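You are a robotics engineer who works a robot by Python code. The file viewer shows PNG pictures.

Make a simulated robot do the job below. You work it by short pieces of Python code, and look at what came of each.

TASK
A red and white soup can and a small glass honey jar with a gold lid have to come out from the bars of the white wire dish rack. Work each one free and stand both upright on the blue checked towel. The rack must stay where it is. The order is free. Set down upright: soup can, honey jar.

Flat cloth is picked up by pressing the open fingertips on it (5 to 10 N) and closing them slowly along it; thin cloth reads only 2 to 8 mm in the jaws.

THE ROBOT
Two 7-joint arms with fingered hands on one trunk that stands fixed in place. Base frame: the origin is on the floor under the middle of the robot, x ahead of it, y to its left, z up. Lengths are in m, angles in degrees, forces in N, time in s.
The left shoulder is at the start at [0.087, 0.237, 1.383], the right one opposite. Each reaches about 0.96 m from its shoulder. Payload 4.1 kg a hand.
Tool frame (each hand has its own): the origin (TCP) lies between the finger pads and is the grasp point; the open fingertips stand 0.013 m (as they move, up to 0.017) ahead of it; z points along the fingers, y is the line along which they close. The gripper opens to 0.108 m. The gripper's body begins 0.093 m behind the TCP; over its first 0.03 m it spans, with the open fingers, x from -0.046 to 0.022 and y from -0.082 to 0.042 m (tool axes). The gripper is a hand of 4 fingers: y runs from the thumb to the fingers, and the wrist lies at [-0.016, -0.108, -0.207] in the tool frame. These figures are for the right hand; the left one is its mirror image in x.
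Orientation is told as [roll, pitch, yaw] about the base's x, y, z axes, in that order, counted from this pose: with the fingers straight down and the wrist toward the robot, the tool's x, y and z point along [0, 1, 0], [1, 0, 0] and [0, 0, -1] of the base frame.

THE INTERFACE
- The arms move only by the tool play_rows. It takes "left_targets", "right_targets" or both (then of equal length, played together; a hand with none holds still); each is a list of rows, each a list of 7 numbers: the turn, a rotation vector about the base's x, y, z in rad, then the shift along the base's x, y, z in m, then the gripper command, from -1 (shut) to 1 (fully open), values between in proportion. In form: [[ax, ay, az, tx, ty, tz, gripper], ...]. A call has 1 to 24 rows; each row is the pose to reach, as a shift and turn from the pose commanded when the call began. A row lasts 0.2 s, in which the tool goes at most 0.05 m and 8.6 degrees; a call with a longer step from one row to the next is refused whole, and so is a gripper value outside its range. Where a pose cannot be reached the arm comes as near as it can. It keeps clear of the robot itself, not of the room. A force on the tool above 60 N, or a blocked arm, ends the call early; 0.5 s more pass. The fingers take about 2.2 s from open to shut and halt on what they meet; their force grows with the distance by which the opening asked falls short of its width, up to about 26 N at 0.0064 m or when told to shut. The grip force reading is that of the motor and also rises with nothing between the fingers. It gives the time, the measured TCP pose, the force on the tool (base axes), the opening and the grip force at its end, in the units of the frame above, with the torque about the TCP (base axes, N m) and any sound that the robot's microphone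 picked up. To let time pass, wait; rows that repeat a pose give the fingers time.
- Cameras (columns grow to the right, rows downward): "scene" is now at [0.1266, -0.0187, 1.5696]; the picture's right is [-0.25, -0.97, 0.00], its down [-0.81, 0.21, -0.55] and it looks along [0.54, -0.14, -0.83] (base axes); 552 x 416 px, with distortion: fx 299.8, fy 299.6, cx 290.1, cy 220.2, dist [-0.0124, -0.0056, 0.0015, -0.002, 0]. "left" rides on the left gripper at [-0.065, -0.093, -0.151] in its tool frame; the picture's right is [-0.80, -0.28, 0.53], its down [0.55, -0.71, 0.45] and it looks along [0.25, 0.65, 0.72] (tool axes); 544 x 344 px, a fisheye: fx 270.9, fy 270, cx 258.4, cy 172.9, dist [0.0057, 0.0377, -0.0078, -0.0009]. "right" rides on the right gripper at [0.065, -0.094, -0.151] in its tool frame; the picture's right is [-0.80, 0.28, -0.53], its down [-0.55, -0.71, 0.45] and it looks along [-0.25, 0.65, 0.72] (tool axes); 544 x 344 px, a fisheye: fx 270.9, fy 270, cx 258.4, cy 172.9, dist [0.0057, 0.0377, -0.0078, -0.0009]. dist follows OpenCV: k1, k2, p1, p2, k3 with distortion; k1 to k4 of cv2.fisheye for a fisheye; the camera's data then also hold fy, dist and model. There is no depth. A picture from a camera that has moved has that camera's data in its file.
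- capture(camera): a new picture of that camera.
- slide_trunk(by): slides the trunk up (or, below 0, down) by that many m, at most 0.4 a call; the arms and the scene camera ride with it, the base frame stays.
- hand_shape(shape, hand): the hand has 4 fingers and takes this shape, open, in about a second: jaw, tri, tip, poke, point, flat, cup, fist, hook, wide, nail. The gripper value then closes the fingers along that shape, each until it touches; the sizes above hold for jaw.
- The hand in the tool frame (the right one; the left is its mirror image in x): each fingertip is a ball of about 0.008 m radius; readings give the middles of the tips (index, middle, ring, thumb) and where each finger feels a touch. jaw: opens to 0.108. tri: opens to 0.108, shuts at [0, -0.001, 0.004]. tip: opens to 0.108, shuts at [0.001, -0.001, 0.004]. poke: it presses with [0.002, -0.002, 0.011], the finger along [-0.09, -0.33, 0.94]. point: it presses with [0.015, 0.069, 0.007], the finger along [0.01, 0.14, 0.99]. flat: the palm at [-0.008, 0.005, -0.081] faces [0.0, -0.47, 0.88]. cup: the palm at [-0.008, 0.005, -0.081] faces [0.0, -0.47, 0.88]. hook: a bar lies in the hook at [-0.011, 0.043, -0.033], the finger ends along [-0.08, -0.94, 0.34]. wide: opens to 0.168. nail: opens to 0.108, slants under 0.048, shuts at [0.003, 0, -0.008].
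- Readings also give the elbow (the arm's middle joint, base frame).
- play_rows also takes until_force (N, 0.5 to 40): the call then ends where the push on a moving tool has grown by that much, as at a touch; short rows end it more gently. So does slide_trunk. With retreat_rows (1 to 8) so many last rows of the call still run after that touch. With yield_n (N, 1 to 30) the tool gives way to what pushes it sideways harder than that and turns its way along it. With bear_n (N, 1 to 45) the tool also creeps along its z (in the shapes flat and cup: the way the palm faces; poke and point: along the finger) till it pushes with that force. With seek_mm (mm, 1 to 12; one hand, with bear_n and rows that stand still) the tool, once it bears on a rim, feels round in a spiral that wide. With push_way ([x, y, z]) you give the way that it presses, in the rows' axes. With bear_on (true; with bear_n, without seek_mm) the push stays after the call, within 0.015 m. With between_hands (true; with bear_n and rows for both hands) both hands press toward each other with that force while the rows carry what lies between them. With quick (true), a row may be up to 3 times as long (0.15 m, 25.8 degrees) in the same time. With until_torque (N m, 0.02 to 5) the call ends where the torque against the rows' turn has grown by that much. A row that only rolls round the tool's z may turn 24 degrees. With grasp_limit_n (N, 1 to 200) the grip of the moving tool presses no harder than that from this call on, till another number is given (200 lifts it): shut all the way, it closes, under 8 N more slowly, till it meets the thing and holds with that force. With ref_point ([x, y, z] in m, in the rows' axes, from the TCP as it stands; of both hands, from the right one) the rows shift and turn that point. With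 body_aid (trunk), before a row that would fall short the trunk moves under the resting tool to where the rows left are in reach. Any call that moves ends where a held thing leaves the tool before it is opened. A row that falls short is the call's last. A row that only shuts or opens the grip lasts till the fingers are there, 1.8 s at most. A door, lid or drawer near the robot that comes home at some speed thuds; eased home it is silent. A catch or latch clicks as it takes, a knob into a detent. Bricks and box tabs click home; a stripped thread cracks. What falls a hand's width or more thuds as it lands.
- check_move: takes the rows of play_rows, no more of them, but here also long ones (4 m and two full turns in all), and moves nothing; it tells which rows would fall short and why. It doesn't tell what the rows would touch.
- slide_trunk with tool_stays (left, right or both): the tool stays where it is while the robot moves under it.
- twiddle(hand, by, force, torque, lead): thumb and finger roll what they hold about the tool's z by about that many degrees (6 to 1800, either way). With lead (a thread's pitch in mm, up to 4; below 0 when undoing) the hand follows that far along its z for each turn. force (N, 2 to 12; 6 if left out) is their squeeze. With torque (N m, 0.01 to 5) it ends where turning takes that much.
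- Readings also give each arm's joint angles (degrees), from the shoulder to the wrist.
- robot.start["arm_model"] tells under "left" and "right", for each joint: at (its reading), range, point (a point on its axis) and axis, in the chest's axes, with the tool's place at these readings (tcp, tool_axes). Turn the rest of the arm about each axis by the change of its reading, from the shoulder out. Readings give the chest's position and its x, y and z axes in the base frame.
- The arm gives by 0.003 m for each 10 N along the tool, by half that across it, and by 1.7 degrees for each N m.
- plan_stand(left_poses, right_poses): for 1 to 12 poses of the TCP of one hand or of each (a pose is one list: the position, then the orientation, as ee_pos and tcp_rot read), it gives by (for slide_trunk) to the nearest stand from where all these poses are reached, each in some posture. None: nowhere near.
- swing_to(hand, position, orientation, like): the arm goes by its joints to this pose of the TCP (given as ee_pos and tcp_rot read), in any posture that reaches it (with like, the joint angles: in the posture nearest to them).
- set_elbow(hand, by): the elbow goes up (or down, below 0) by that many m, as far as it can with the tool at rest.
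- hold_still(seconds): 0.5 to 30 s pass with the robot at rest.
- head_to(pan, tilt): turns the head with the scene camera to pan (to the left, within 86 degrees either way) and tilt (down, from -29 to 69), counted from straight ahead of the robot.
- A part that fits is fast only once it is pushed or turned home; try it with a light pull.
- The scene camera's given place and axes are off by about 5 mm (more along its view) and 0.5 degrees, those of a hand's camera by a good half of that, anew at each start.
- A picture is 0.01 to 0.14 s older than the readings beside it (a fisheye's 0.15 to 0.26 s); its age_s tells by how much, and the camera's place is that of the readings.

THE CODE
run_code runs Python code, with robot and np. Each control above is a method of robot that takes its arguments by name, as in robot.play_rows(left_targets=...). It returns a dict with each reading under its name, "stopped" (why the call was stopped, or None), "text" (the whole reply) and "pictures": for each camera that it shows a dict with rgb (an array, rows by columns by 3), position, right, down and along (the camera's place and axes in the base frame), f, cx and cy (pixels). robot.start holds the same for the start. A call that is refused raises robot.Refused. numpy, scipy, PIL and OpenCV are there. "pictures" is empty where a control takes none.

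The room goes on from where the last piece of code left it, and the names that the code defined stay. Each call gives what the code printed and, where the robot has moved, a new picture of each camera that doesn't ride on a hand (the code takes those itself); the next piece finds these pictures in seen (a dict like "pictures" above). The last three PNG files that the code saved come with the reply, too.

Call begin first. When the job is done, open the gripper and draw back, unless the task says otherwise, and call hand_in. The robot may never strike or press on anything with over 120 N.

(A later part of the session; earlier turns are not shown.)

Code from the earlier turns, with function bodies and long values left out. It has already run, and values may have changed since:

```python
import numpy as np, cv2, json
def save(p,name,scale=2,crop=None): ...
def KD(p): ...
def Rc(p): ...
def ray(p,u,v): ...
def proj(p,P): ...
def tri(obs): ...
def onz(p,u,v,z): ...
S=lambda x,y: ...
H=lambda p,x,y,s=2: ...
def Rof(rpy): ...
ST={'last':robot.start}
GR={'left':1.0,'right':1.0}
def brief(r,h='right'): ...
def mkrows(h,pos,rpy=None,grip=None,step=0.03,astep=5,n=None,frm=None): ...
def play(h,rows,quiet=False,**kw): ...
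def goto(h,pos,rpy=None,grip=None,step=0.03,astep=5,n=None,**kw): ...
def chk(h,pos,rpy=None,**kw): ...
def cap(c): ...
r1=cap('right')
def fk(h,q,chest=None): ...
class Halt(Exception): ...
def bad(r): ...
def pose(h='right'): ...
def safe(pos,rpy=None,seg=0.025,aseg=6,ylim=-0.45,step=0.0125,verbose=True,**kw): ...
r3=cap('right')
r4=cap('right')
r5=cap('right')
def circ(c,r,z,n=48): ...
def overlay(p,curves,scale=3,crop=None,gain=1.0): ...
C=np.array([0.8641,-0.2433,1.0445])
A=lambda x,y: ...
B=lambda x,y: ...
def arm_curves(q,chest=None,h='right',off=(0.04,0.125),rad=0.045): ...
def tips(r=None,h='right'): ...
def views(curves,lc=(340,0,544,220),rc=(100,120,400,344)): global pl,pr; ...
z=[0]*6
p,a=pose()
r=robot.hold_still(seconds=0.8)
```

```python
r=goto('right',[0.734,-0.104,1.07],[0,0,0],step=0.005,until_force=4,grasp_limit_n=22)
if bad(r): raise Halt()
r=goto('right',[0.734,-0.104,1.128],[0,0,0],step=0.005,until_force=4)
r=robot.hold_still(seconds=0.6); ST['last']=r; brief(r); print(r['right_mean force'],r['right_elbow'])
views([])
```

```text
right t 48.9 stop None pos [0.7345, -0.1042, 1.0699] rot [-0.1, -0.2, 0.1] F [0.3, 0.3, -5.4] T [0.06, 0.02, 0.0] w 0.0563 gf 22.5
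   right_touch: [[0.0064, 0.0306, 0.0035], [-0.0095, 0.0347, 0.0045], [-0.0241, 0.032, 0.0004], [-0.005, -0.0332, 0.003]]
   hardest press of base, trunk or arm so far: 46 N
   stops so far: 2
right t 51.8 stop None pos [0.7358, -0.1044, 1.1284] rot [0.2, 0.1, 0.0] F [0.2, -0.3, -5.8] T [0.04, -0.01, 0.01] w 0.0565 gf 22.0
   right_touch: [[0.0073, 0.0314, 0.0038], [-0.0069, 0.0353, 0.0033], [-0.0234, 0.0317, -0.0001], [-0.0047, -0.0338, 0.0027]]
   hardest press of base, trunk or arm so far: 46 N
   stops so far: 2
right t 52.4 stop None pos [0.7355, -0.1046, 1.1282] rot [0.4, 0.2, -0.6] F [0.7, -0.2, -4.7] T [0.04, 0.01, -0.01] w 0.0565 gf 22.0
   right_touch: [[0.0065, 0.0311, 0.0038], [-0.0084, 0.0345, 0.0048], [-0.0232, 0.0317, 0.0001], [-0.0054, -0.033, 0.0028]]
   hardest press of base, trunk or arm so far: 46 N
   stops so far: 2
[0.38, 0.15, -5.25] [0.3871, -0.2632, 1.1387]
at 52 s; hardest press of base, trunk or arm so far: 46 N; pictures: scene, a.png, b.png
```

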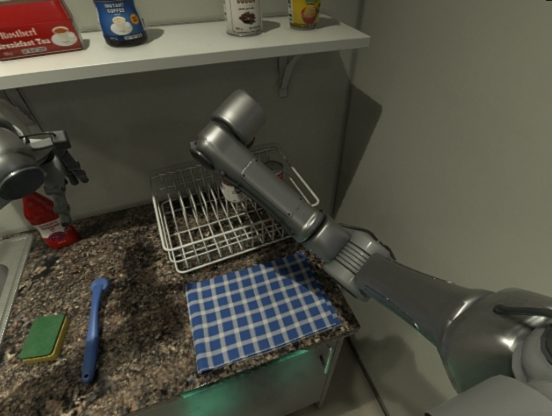

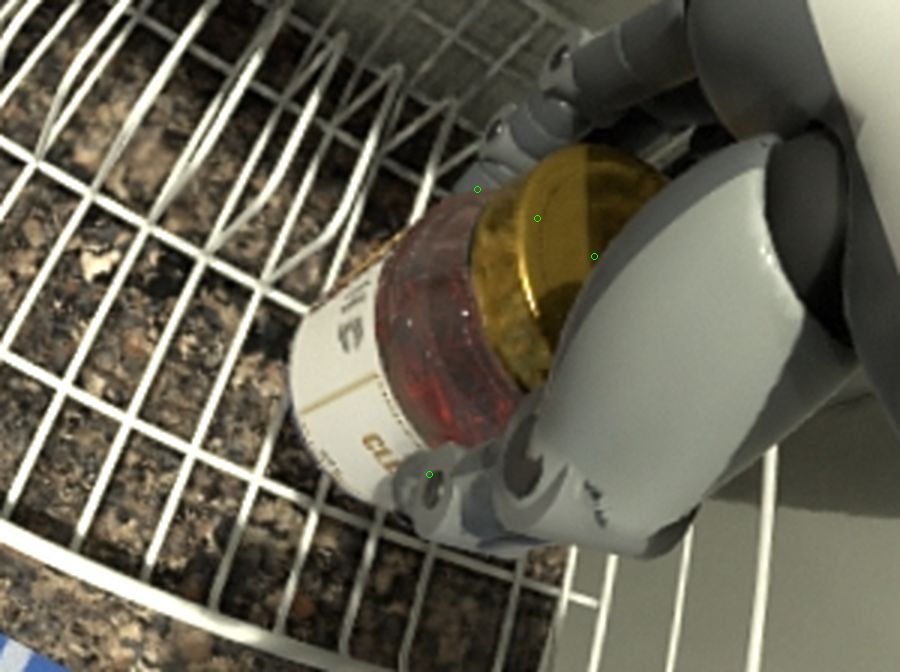

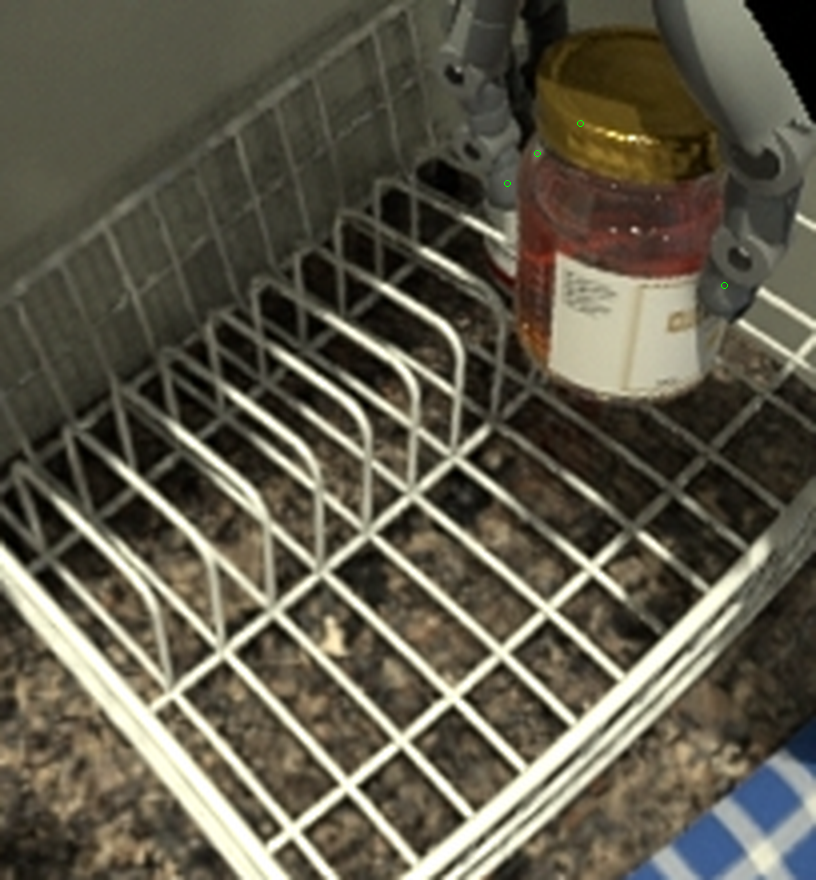

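```python
chk('right',[0.56,-0.04,1.125],[0,0,0],step=0.02)
rows=mkrows('right',[0.56,-0.04,1.125],[0,0,0],step=0.03)
p,a=pose()
rows+= [[0,0,0,*(np.array(t)-p),-1] for t in ([0.545,-0.035,1.10],[0.53,-0.03,1.07],[0.52,-0.025,1.04],[0.52,-0.025,1.0],[0.52,-0.025,0.97])]
print(robot.check_move(right_targets=[[float(x) for x in r] for r in rows])['text'])
```

```text
every row is in reach
right fingertips at the last pose, as now bent (base frame): [[0.594, -0.03, 1.122], [0.599, -0.048, 1.122], [0.595, -0.066, 1.126], [0.52, -0.043, 1.123]]
every row is in reach
right fingertips at the last pose, as now bent (base frame): [[0.554, -0.015, 0.967], [0.558, -0.033, 0.966], [0.554, -0.051, 0.97], [0.48, -0.028, 0.968]]
at 52 s; hardest press of base, trunk or arm so far: 46 N; pictures: scene
```

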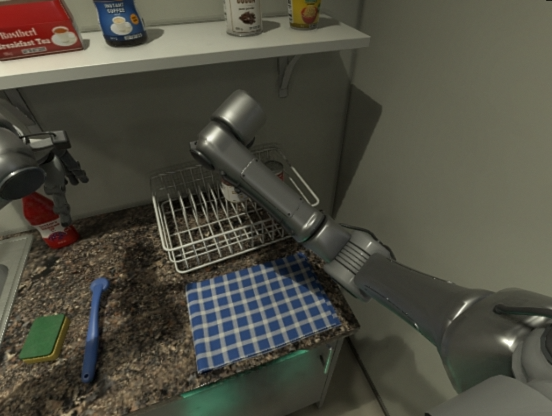

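```python
safe([0.56,-0.04,1.125],[0,0,0],seg=0.04,step=0.01)
safe([0.515,-0.015,1.02],[0,0,0],seg=0.04,step=0.01)
r=robot.hold_still(seconds=0.6); ST['last']=r; print(r['right_mean force'],r['right_elbow'])
pr=cap('right');pl=cap('left');save(pr,'a.png');save(pl,'b.png')
```

```text
1 [0.7019, -0.0913, 1.1285] [0.4, 0.2, -0.2] elbow [0.3726, -0.2693, 1.1282] [44.8, 12.6, -26.8, 101.1, 11.4, -102.3, 41.2]
2 [0.6611, -0.0789, 1.1255] [0.4, 0.2, -0.2] elbow [0.3615, -0.2741, 1.1163] [42.1, 12.7, -29.9, 108.2, 10.3, -106.4, 44.6]
3 [0.6306, -0.0653, 1.1273] [0.0, 0.0, -0.3] elbow [0.353, -0.2729, 1.1077] [41.1, 12.7, -33.3, 113.3, 9.3, -110.2, 47.9]
4 [0.5971, -0.0523, 1.1249] [0.0, 0.0, -0.3] elbow [0.3465, -0.2704, 1.1022] [39.6, 12.5, -37.0, 118.4, 8.2, -113.8, 51.6]
5 [0.5588, -0.0401, 1.1264] [0.0, 0.0, 0.1] elbow [0.3633, -0.3148, 1.1274] [43.2, 20.2, -47.0, 126.1, 16.3, -115.8, 66.5]
right t 58.9 stop None pos [0.5588, -0.0401, 1.1264] rot [0.0, 0.0, 0.1] F [0.7, 0.4, -5.2] T [0.03, 0.0, -0.01] w 0.0564 gf 21.7
   right_touch: [[0.007, 0.031, 0.0037], [-0.0079, 0.0353, 0.0037], [-0.0227, 0.0322, -0.0005], [-0.0055, -0.0332, 0.0023]]
   hardest press of base, trunk or arm so far: 46 N
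   stops so far: 2
1 [0.5451, -0.0305, 1.0909] [0.0, 0.1, 0.2] elbow [0.3445, -0.3159, 1.1065] [39.7, 19.8, -51.1, 125.6, 12.1, -112.9, 67.7]
2 [0.5306, -0.0263, 1.0542] [0.0, 0.1, 0.2] elbow [0.3254, -0.3181, 1.0907] [36.3, 20.0, -55.4, 124.8, 8.1, -109.8, 69.5]
3 [0.5141, -0.0136, 1.0197] [-0.2, -0.3, -0.3] elbow [0.3086, -0.3174, 1.0788] [33.8, 19.3, -60.3, 123.0, 3.5, -107.2, 72.2]
right t 62.8 stop None pos [0.5141, -0.0136, 1.0197] rot [-0.2, -0.3, -0.3] F [-0.1, 0.7, -5.4] T [0.05, 0.01, 0.03] w 0.0563 gf 22.4
   right_touch: [[0.0065, 0.0315, 0.004], [-0.0083, 0.0352, 0.0033], [-0.0227, 0.0321, -0.0007], [-0.0053, -0.0331, 0.0029]]
   hardest press of base, trunk or arm so far: 46 N
   stops so far: 2
[-0.14, 0.14, -5.26] [0.3086, -0.3174, 1.0788]
at 63 s; hardest press of base, trunk or arm so far: 46 N; pictures: scene, a.png, b.png
```

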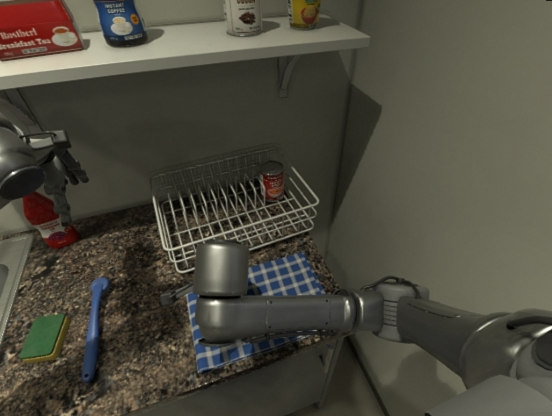

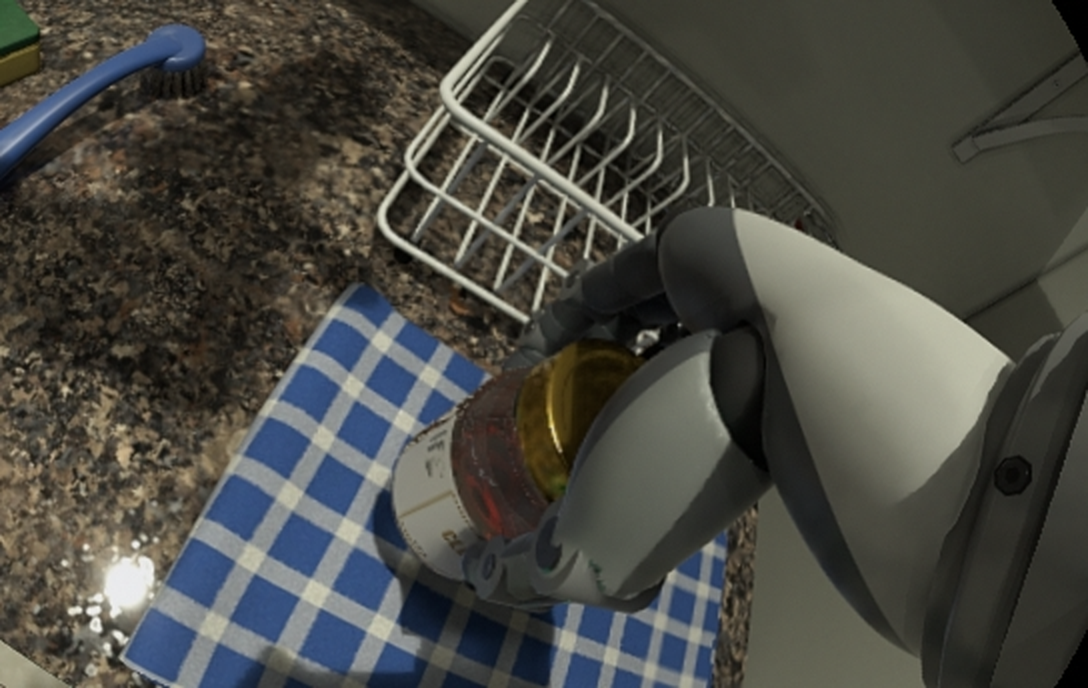

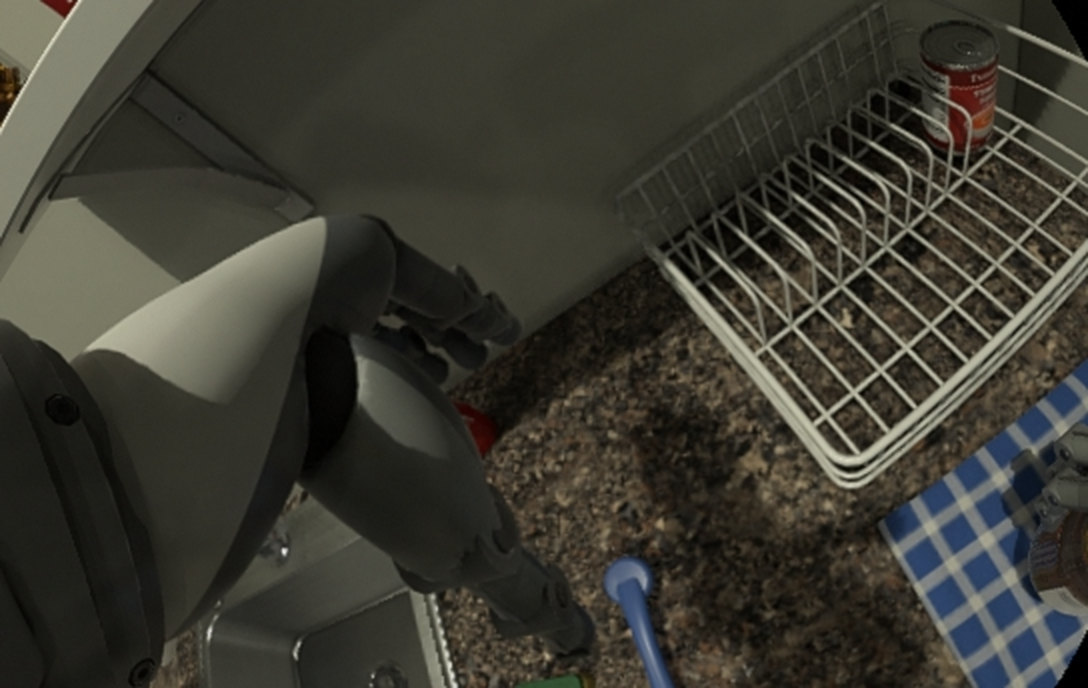

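```python
r=goto('right',[0.513,-0.015,0.992],[0,0,0],step=0.005,until_force=3)
if r['stopped'] is None:
    r=goto('right',[0.513,-0.015,0.958],[0,0,0],step=0.0015,until_force=3.5)
r=robot.hold_still(seconds=0.6); ST['last']=r; brief(r); print(r['right_mean force'],r['right_elbow'])
pr=cap('right');save(pr,'a.png')
```

```text
right t 65.1 stop None pos [0.5116, -0.0151, 0.9929] rot [-0.1, 0.3, 0.1] F [0.0, 0.6, -5.5] T [0.04, 0.0, 0.01] w 0.0563 gf 22.0
   right_touch: [[0.0065, 0.031, 0.0036], [-0.007, 0.0351, 0.0039], [-0.0226, 0.0324, 0.0005], [-0.0052, -0.033, 0.0031]]
   hardest press of base, trunk or arm so far: 46 N
   stops so far: 2
right t 69.5 stop stopped in row 20 (right hand): the force on the tool changed by as much as was asked; the commanded pose now lies on the row's line, as far along as the tool got pos [0.5131, -0.0145, 0.9694] rot [0.1, -0.2, 0.1] F [-0.1, 0.3, -4.2] T [0.04, 0.02, -0.02] w 0.0563 gf 21.7
   right_touch: [[0.0069, 0.0307, 0.0041], [-0.008, 0.0347, 0.0031], [-0.0236, 0.0318, 0.0002], [-0.0048, -0.0329, 0.0036]]
   hardest press of base, trunk or arm so far: 46 N
   stops so far: 2
   stopped in row 20 (right hand): the force on the tool changed by as much as was asked; the commanded pose now lies on the row's line, as far along as the tool got
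right t 70.1 stop None pos [0.5125, -0.0146, 0.9683] rot [0.1, -0.2, 0.1] F [0.8, 0.2, -2.9] T [0.04, 0.0, 0.03] w 0.0563 gf 21.7
   right_touch: [[0.0069, 0.0306, 0.0038], [-0.0082, 0.0347, 0.004], [-0.023, 0.0314, -0.0001], [-0.0051, -0.0327, 0.003]]
   hardest press of base, trunk or arm so far: 46 N
   stops so far: 2
[0.12, -0.24, -3.63] [0.288, -0.3298, 1.0645]
at 70 s; hardest press of base, trunk or arm so far: 46 N; pictures: scene, a.png
```

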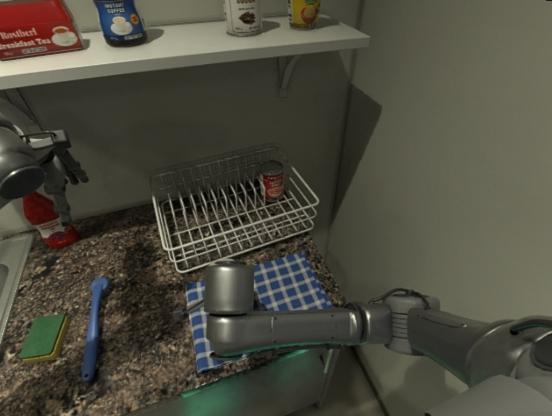

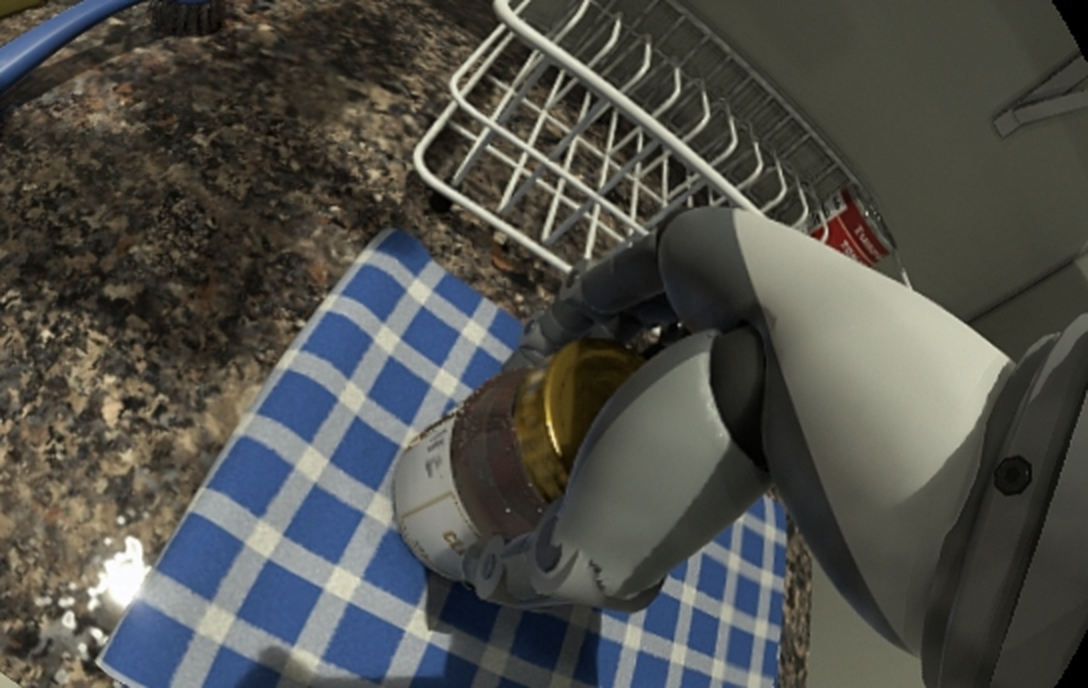

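```python
def settle(maxn=5):
    for i in range(maxn):
        r=play('right',[[0,0,0,0,0,-0.0008,GR['right']]]*4,quiet=True)
        f=r.get('right_mean force',r['right_wrist_force']); print(r['right_ee_pos'],f,r['right_ft_torque'],r['stopped'])
        if f[2]>-0.7 or bad(r): break
settle()
```

```text
[0.5128, -0.015, 0.968] [-0.35, 0.1, -2.27] [-0.02, 0.02, 0.02] None
[0.5127, -0.0149, 0.9678] [0.31, 0.34, -0.89] [-0.01, 0.0, 0.04] None
[0.5126, -0.0148, 0.9675] [0.54, -0.02, 1.37] [-0.03, 0.01, 0.03] None
at 74 s; hardest press of base, trunk or arm so far: 46 N; pictures: scene
```

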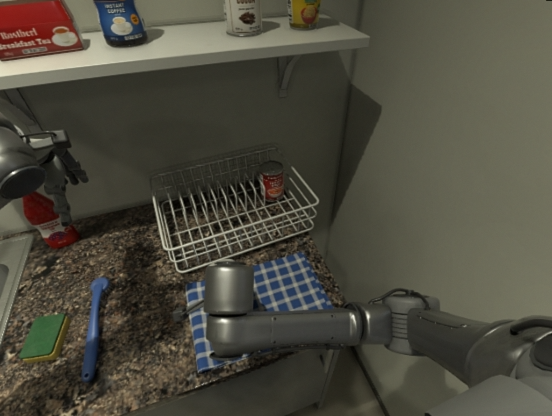

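```python
r=play('right',[z+[g] for g in (0.1,0.2,0.3,0.4,0.5,0.6,0.7,0.8,0.8,0.8)])
r=robot.hold_still(seconds=0.6); ST['last']=r; brief(r); print(r['right_fingertips'])
pr=cap('right');save(pr,'a.png')
```

```text
right t 78.0 stop None pos [0.5134, -0.0132, 0.9688] rot [0.1, -0.2, 0.1] F [0.8, -0.2, -0.5] T [0.0, 0.0, 0.01] w 0.0981 gf 0.1
   hardest press of base, trunk or arm so far: 46 N
   stops so far: 2
right t 78.6 stop None pos [0.5134, -0.0132, 0.9688] rot [0.1, -0.2, 0.1] F [0.4, -0.9, 0.3] T [-0.02, 0.02, -0.03] w 0.0981 gf 0.1
   hardest press of base, trunk or arm so far: 46 N
   stops so far: 2
[[0.0086, 0.056, 0.0037], [-0.0097, 0.0562, 0.004], [-0.0284, 0.0554, 0.0004], [-0.0069, -0.056, 0.003]]
at 79 s; hardest press of base, trunk or arm so far: 46 N; pictures: scene, a.png
```

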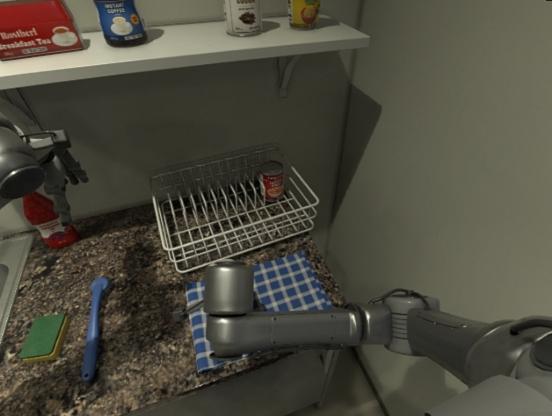

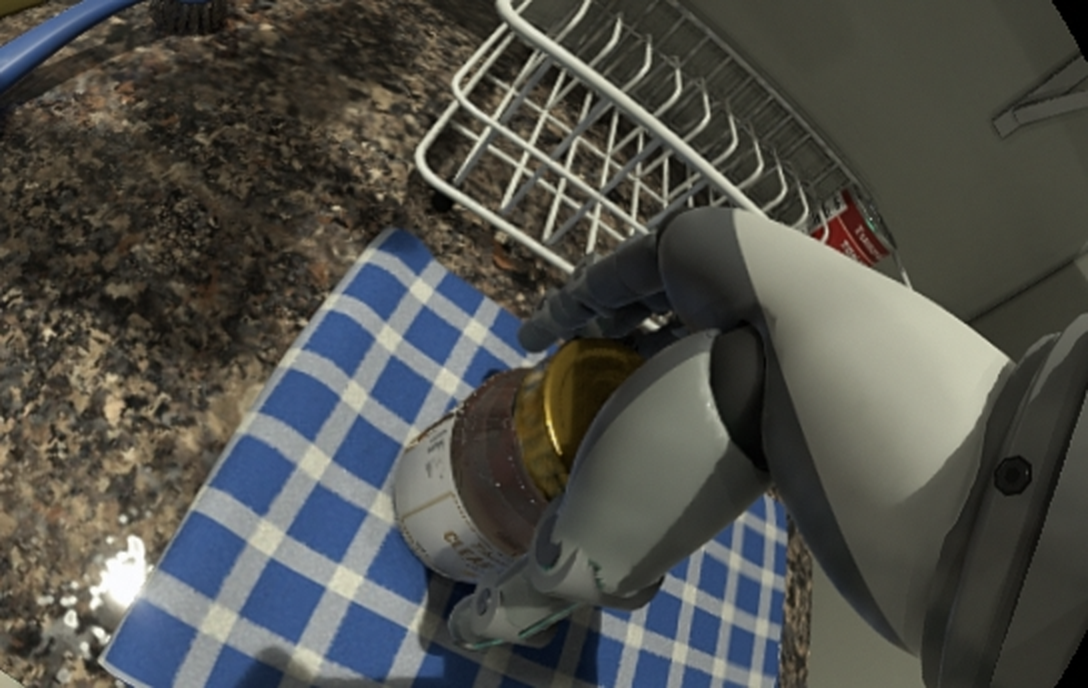

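```python
r=goto('right',[0.513,-0.015,1.055],[0,0,0],step=0.006,until_force=3)
if bad(r): raise Halt()
print(r['right_elbow'],r['right_joint angles'])
safe([0.57,-0.06,1.095],[0,0,0],seg=0.04)
safe([0.74,-0.21,1.095],[0,0,0],seg=0.04)
p,a=pose()
rows=[[0,0,0,*(np.array(t)-p),0.8] for t in ([0.78,-0.22,1.09],[0.82,-0.23,1.08],[0.864,-0.236,1.075],[0.864,-0.236,1.04],[0.864,-0.236,1.005])]
print(robot.check_move(right_targets=[[float(x) for x in r] for r in rows])['text'])
```

```text
right t 82.4 stop None pos [0.5122, -0.0168, 1.0525] rot [0.4, 0.0, -0.4] F [0.1, 0.4, 0.7] T [0.02, 0.01, -0.01] w 0.0981 gf 0.0
   hardest press of base, trunk or arm so far: 46 N
   stops so far: 2
[0.3175, -0.3104, 1.0807] [35.2, 18.4, -57.1, 126.0, 5.5, -111.6, 70.6]
1 [0.5317, -0.0316, 1.0653] [0.3, 0.0, 0.2] elbow [0.3285, -0.3181, 1.0911] [36.6, 20.0, -53.3, 125.8, 8.9, -110.9, 68.1]
2 [0.5523, -0.0453, 1.0805] [-0.3, 0.3, -0.5] elbow [0.339, -0.3285, 1.1059] [38.7, 21.4, -50.4, 124.9, 12.3, -111.2, 67.1]
3 [0.5683, -0.0616, 1.0968] [-0.1, -0.1, 0.0] elbow [0.3439, -0.3389, 1.1139] [39.7, 23.1, -47.3, 124.7, 14.7, -110.1, 65.0]
right t 85.6 stop None pos [0.5683, -0.0616, 1.0968] rot [-0.1, -0.1, 0.0] F [-0.3, 0.3, 0.0] T [0.0, 0.01, -0.01] w 0.0981 gf 0.1
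   hardest press of base, trunk or arm so far: 46 N
   stops so far: 2
1 [0.5959, -0.0839, 1.0965] [-0.1, -0.1, 0.0] elbow [0.3462, -0.3535, 1.1193] [39.9, 25.7, -44.2, 121.8, 17.2, -106.1, 62.0]
2 [0.626, -0.1107, 1.0956] [-0.1, -0.2, 0.0] elbow [0.3471, -0.3723, 1.1327] [40.5, 28.8, -41.9, 118.3, 20.0, -101.4, 59.6]
3 [0.6543, -0.1357, 1.095] [0.4, -0.2, 0.0] elbow [0.3476, -0.3852, 1.1439] [40.9, 30.9, -39.1, 114.2, 22.7, -96.9, 56.3]
4 [0.6821, -0.1611, 1.0955] [-0.2, 0.4, 0.1] elbow [0.3553, -0.396, 1.1574] [42.3, 32.6, -37.2, 109.2, 25.3, -93.6, 52.7]
5 [0.7137, -0.1846, 1.097] [0.1, 0.0, 0.1] elbow [0.3605, -0.4022, 1.1644] [43.4, 33.9, -35.6, 103.9, 27.2, -89.0, 49.2]
6 [0.7386, -0.2102, 1.0943] [0.1, 0.0, 0.1] elbow [0.3649, -0.4059, 1.174] [44.6, 35.0, -34.4, 98.4, 29.3, -85.0, 45.7]
right t 93.2 stop None pos [0.7386, -0.2102, 1.0943] rot [0.1, 0.0, 0.1] F [0.0, -0.6, -0.7] T [-0.02, 0.02, 0.0] w 0.0981 gf 0.0
   hardest press of base, trunk or arm so far: 46 N
   stops so far: 2
every row is in reach
right fingertips at the last pose, as now bent (base frame): [[0.92, -0.228, 1.001], [0.92, -0.247, 1.001], [0.921, -0.265, 1.005], [0.808, -0.244, 1.002]]
at 93 s; hardest press of base, trunk or arm so far: 46 N; pictures: scene
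```

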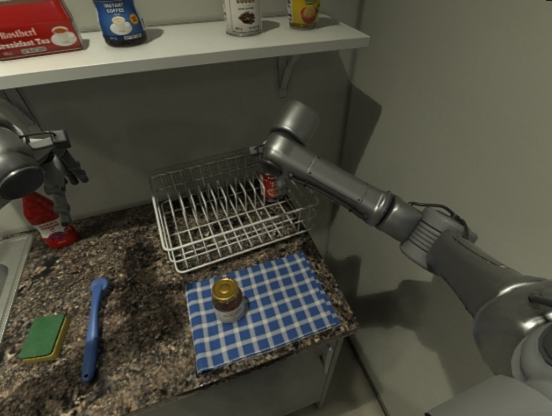

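```python
print('bracket arc front',tri([H(r3,908,18),H(r4,1022,190)]),'top strip front',tri([H(r3,943,18),H(r4,1058,208)]))
print('bracket wall top',tri([H(r4,908,118),H(r5,937,10)]))
print('shelf back corner',tri([H(r3,898,100),H(r4,973,212),H(r5,1035,162)]))
print('shelf front corner',tri([H(r1,1027,43),H(r3,1076,174)]))
r=robot.set_elbow(hand='right',by=-0.025); ST['last']=r; print(r['right_elbow'],r['right_joint angles'])
if bad(r): raise Halt()
safe([0.80,-0.228,1.075],[0,0,0],seg=0.035)
tcp,TA,pts,axs=fk('right',ST['last']['right_joint angles']);print(pts.round(3),axs[5].round(2))
robot.hold_still(seconds=0.5)
curvesC=[circ(C,0.038,C[2]),circ(C,0.038,0.934)]
views(curvesC)
```

```text
bracket arc front (array([ 0.837 , -0.3417,  1.3895]), [0.0003, 0.0003]) top strip front (array([ 0.7973, -0.3401,  1.3911]), [0.0004, 0.0004])
bracket wall top (array([ 0.983 , -0.3146,  1.3876]), [0.0006, 0.0006])
shelf back corner (array([ 0.9922, -0.4553,  1.3934]), [0.0002, 0.0011, 0.001])
shelf front corner (array([ 0.7564, -0.4495,  1.3955]), [0.0004, 0.0004])
[0.3621, -0.3879, 1.1563] [43.1, 31.2, -29.8, 97.8, 26.2, -87.3, 41.7]
1 [0.7697, -0.2205, 1.0845] [0.1, 0.0, 0.1] elbow [0.3708, -0.3793, 1.1666] [45.4, 30.7, -30.1, 90.1, 27.0, -82.6, 39.0]
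2 [0.801, -0.2266, 1.0753] [-0.5, -0.1, -0.3] elbow [0.3868, -0.3651, 1.1808] [48.5, 29.3, -31.0, 81.4, 27.2, -78.1, 36.8]
right t 96.1 stop None pos [0.801, -0.2266, 1.0753] rot [-0.5, -0.1, -0.3] F [0.6, -0.3, 0.5] T [-0.02, 0.0, 0.03] w 0.0981 gf 0.2
   hardest press of base, trunk or arm so far: 46 N
   stops so far: 2
[[ 0.072 -0.165  1.373]
 [ 0.088 -0.236  1.38 ]
 [ 0.172 -0.281  1.316]
 [ 0.389 -0.366  1.179]
 [ 0.488 -0.319  1.192]
 [ 0.687 -0.24   1.285]
 [ 0.721 -0.241  1.241]] [ 0.47 -0.8   0.37]
at 97 s; hardest press of base, trunk or arm so far: 46 N; pictures: scene, a.png, b.png
```

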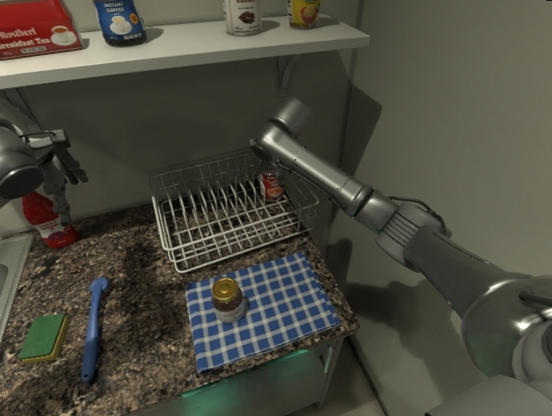

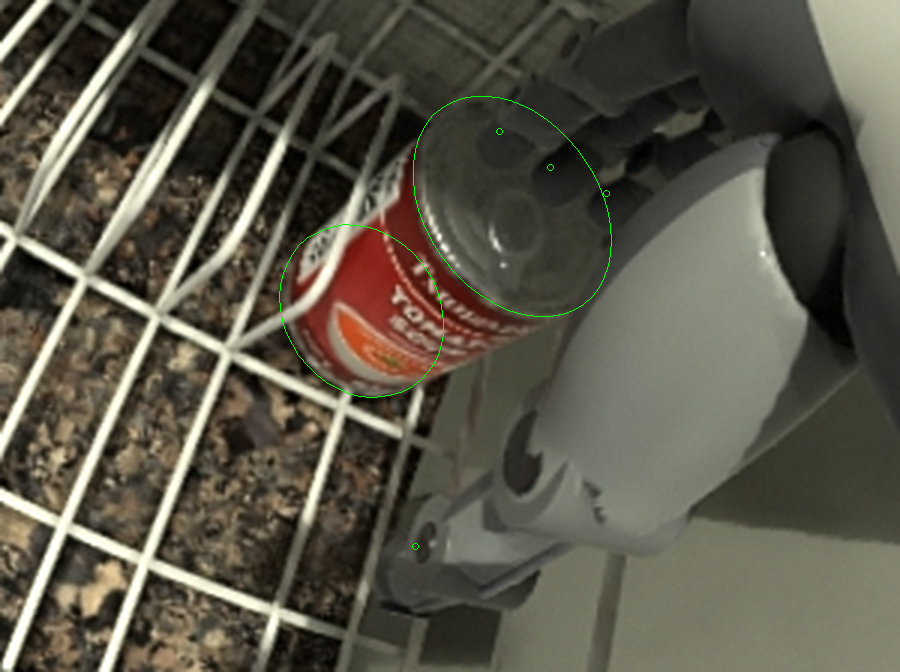

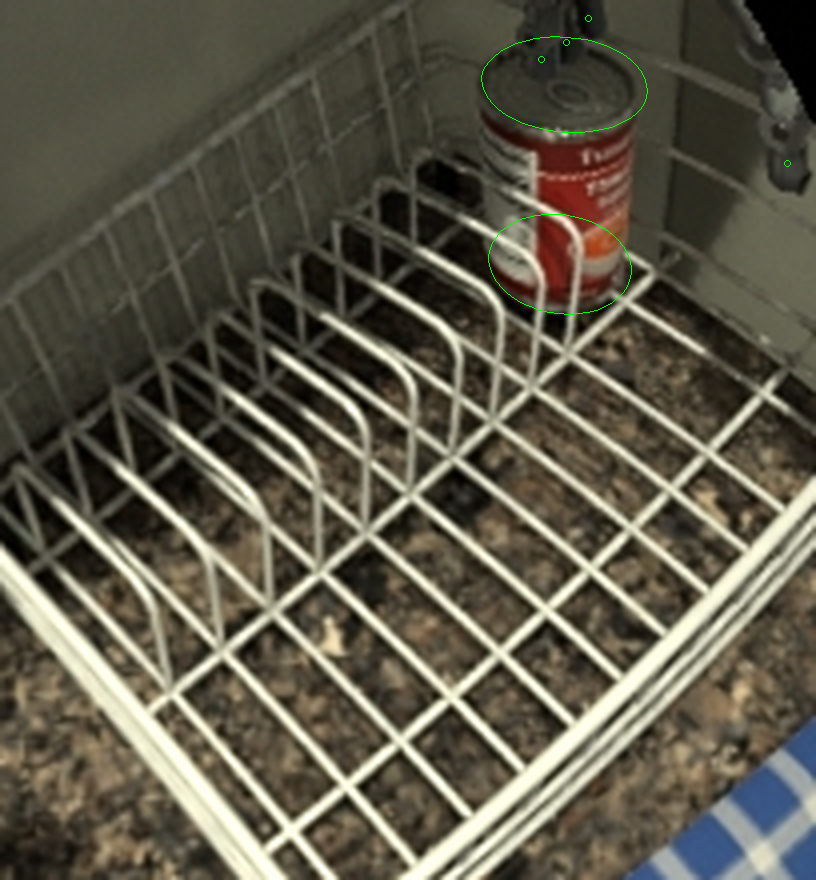

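```python
safe([0.865,-0.2365,1.07],[0,0,0],seg=0.035,step=0.007,until_force=4)
tcp,TA,pts,axs=fk('right',ST['last']['right_joint angles']);print(pts.round(3),axs[5].round(2))
ST['last']=robot.hold_still(seconds=0.5); print(tips().round(4))
views(curvesC)
```

```text
1 [0.8322, -0.232, 1.0713] [0.1, -0.3, -0.4] elbow [0.4044, -0.3521, 1.1943] [52.2, 27.9, -31.4, 72.1, 28.8, -73.2, 33.8]
2 [0.8644, -0.2359, 1.0717] [-0.1, 0.3, 0.4] elbow [0.424, -0.3268, 1.2223] [57.5, 25.9, -32.2, 60.2, 31.6, -68.2, 29.4]
right t 100.1 stop None pos [0.8644, -0.2359, 1.0717] rot [-0.1, 0.3, 0.4] F [-0.1, 0.7, 0.3] T [-0.02, 0.01, 0.01] w 0.0981 gf 0.1
   hardest press of base, trunk or arm so far: 46 N
   stops so far: 2
[[ 0.072 -0.165  1.373]
 [ 0.091 -0.235  1.382]
 [ 0.186 -0.27   1.329]
 [ 0.426 -0.329  1.22 ]
 [ 0.532 -0.299  1.22 ]
 [ 0.753 -0.253  1.281]
 [ 0.786 -0.253  1.238]] [ 0.4  -0.87  0.3 ]
[[ 0.9201 -0.227   1.0678]
 [ 0.9205 -0.2453  1.0675]
 [ 0.9216 -0.2631  1.0711]
 [ 0.8082 -0.2433  1.0689]]
at 101 s; hardest press of base, trunk or arm so far: 46 N; pictures: scene, a.png, b.png
```

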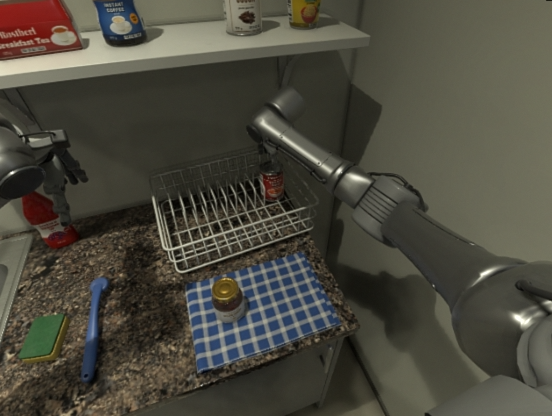

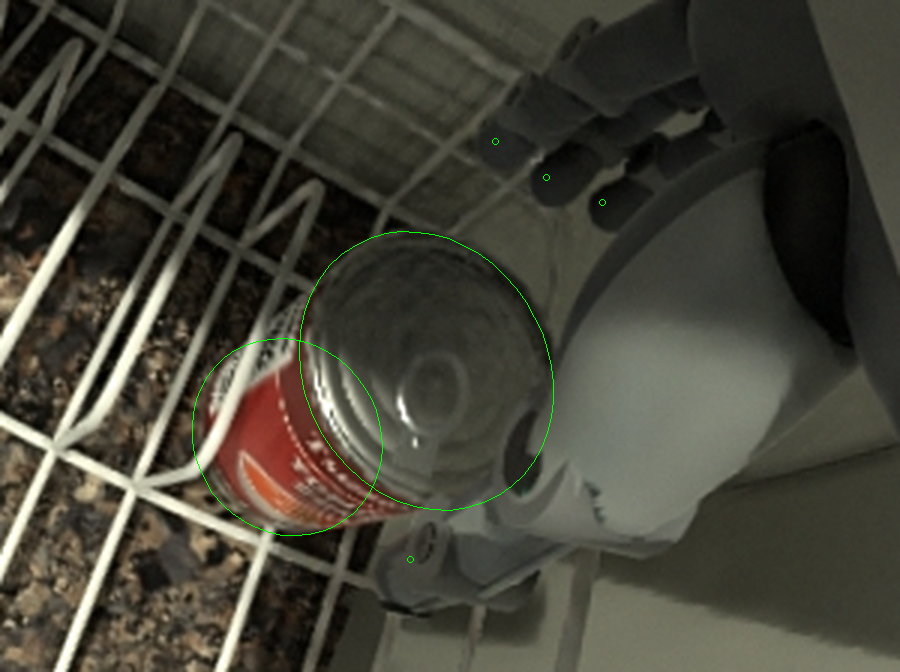

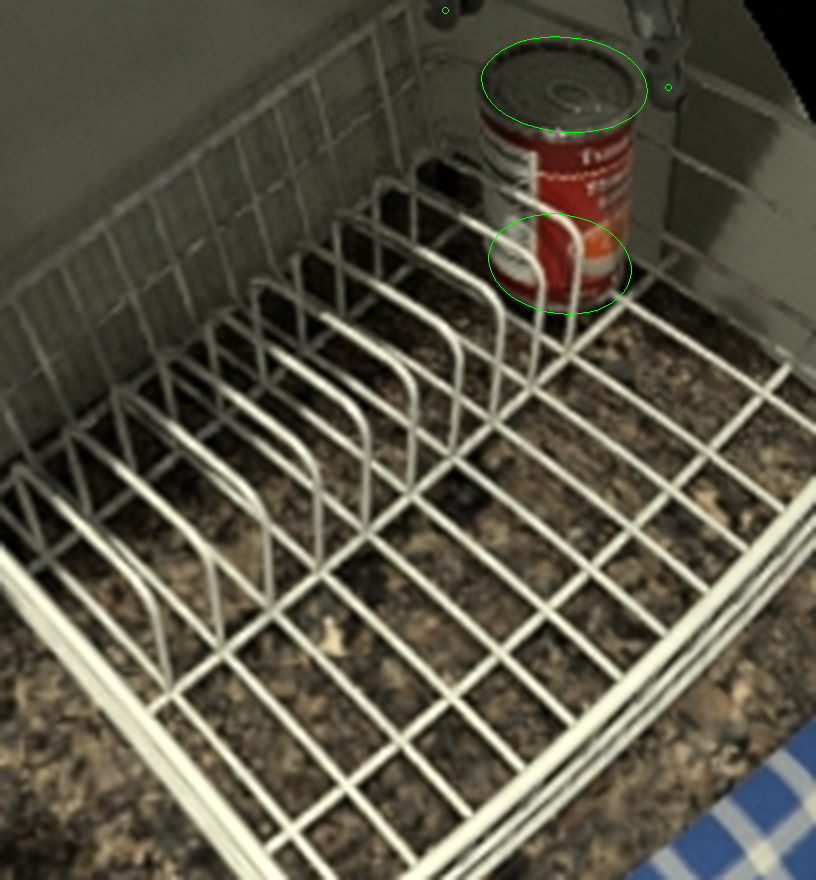

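```python
r=goto('right',[0.8655,-0.2358,1.012],[0,0,0],step=0.004,until_force=3)
r=robot.hold_still(seconds=0.6); ST['last']=r; brief(r); print(r['right_elbow'],r['right_joint angles'])
views([])
```

```text
right t 104.1 stop None pos [0.8676, -0.2365, 1.0118] rot [-0.1, 0.2, 0.3] F [0.2, -0.1, -1.1] T [0.08, 0.0, 0.02] w 0.0981 gf 0.1
   hardest press of base, trunk or arm so far: 46 N
   stops so far: 2
right t 104.7 stop None pos [0.8681, -0.236, 1.0119] rot [-0.1, 0.2, 0.4] F [0.0, -0.3, 0.3] T [-0.02, 0.0, 0.0] w 0.0981 gf 0.1
   hardest press of base, trunk or arm so far: 46 N
   stops so far: 2
[0.4193, -0.3145, 1.1968] [55.4, 23.1, -33.6, 53.7, 29.9, -60.6, 28.6]
at 105 s; hardest press of base, trunk or arm so far: 46 N; pictures: scene, a.png, b.png
```

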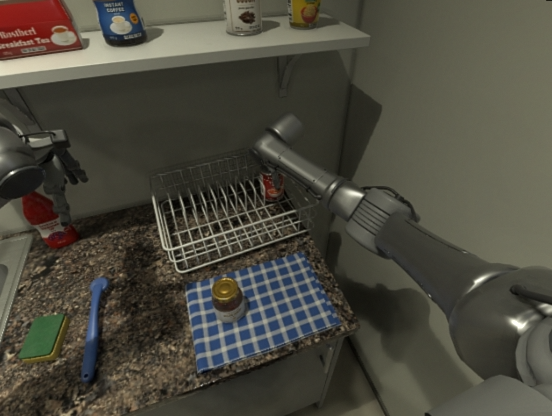

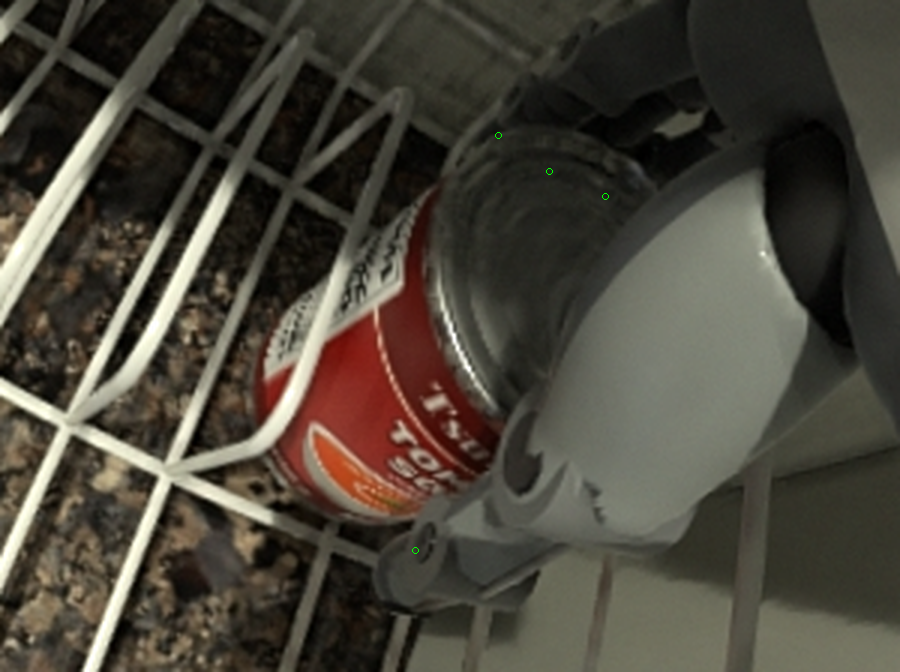

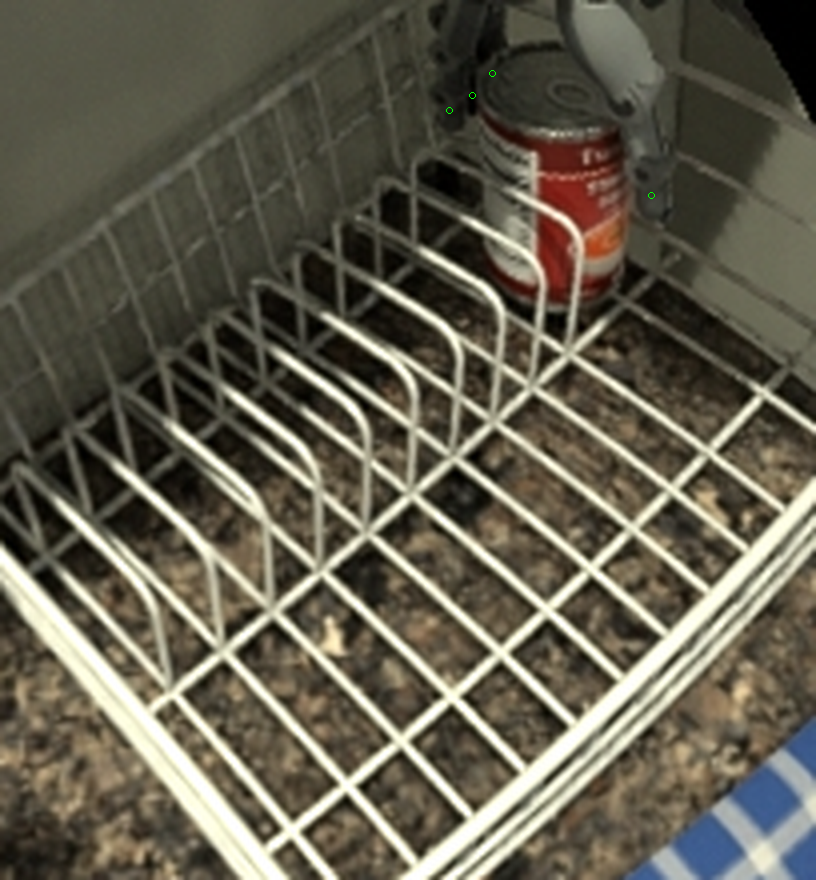

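```python
r=goto('right',[0.865,-0.236,1.011],[0,0,0],n=3)
if bad(r): raise Halt()
r=play('right',[z+[g] for g in (0.7,0.6,0.5,0.42)],grasp_limit_n=20)
r=play('right',[z+[g] for g in (0.35,0.25,0.15,-0.1,-1,-1)],grasp_limit_n=20)
r=robot.hold_still(seconds=0.6); ST['last']=r; brief(r); print(r['right_mean force'],r['right_fingertips'])
views([])
```

```text
right t 105.6 stop None pos [0.8634, -0.2374, 1.0099] rot [0.2, -0.6, -0.2] F [-0.2, -0.8, -0.8] T [0.01, -0.04, 0.02] w 0.0981 gf 0.0
   hardest press of base, trunk or arm so far: 46 N
   stops so far: 2
right t 108.2 stop None pos [0.8616, -0.2366, 1.0113] rot [0.2, -0.5, -0.2] F [1.5, 0.8, -0.2] T [0.0, 0.05, 0.03] w 0.0752 gf 0.0
   right_touch: [-, [-0.0094, 0.0392, 0.0039], -, -]
   hardest press of base, trunk or arm so far: 46 N
   stops so far: 2
right t 110.2 stop None pos [0.8617, -0.2364, 1.0115] rot [0.2, -0.5, -0.2] F [0.3, 1.0, 0.2] T [0.0, 0.06, -0.02] w 0.0642 gf 19.4
   right_touch: [[0.0075, 0.037, 0.0036], [-0.0101, 0.0385, 0.0042], [-0.0247, 0.0335, 0.0008], [-0.0048, -0.0354, 0.0029]]
   hardest press of base, trunk or arm so far: 46 N
   stops so far: 2
right t 110.8 stop None pos [0.8617, -0.2364, 1.0114] rot [0.2, -0.5, -0.2] F [0.2, 0.1, -0.2] T [0.01, -0.05, 0.0] w 0.0639 gf 19.9
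   right_touch: [[0.0067, 0.0372, 0.0044], [-0.0099, 0.0393, 0.0043], [-0.0253, 0.0344, -0.0003], [-0.0054, -0.0353, 0.0028]]
   hardest press of base, trunk or arm so far: 46 N
   stops so far: 2
[0.3, -0.01, 0.43] [[0.0093, 0.0409, 0.0037], [-0.0097, 0.0439, 0.0032], [-0.0279, 0.0401, -0.0004], [-0.0043, -0.04, 0.0034]]
at 111 s; hardest press of base, trunk or arm so far: 46 N; pictures: scene, a.png, b.png
```

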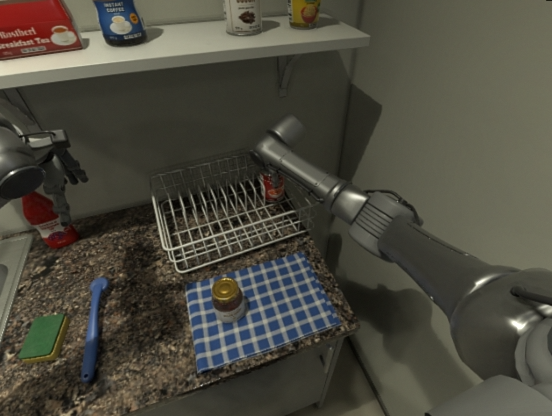

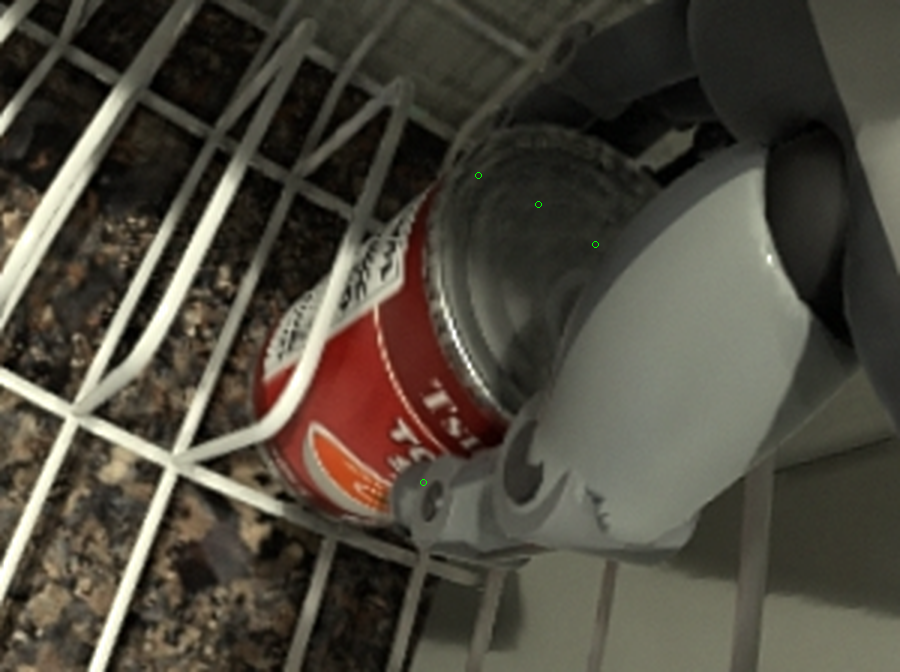

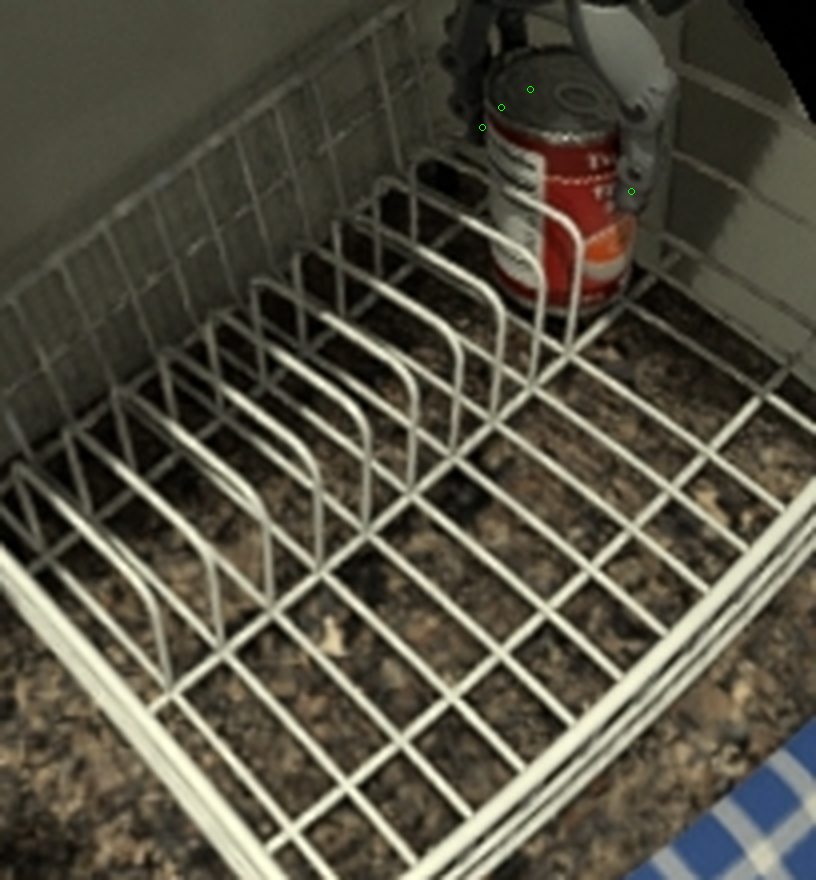

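```python
Zg_can=pose()[0][2]
r=play('right',[[0,0,0,0,-0.003*i/8,0.02*i/8,-1] for i in range(1,9)],until_force=8,grasp_limit_n=22)
r=robot.hold_still(seconds=0.8); ST['last']=r; brief(r); print(r['right_mean force'])
views([])
```

```text
right t 112.9 stop None pos [0.8631, -0.2403, 1.0293] rot [0.3, -0.5, -0.2] F [-0.3, -0.9, -4.0] T [0.04, 0.01, 0.03] w 0.0638 gf 22.1
   right_touch: [[0.0079, 0.036, 0.0031], [-0.0107, 0.0387, 0.0038], [-0.0253, 0.0337, 0.0009], [-0.0047, -0.035, 0.0034]]
   hardest press of base, trunk or arm so far: 46 N
   stops so far: 2
right t 113.7 stop None pos [0.8631, -0.2403, 1.0292] rot [0.3, -0.5, -0.2] F [-0.8, -0.1, -4.4] T [0.04, 0.0, 0.02] w 0.0638 gf 22.0
   right_touch: [[0.0065, 0.0356, 0.0039], [-0.01, 0.0395, 0.0035], [-0.0245, 0.0348, 0.0007], [-0.0045, -0.0347, 0.0027]]
   hardest press of base, trunk or arm so far: 46 N
   stops so far: 2
[0.09, 0.05, -4.82]
at 114 s; hardest press of base, trunk or arm so far: 46 N; pictures: scene, a.png, b.png
```

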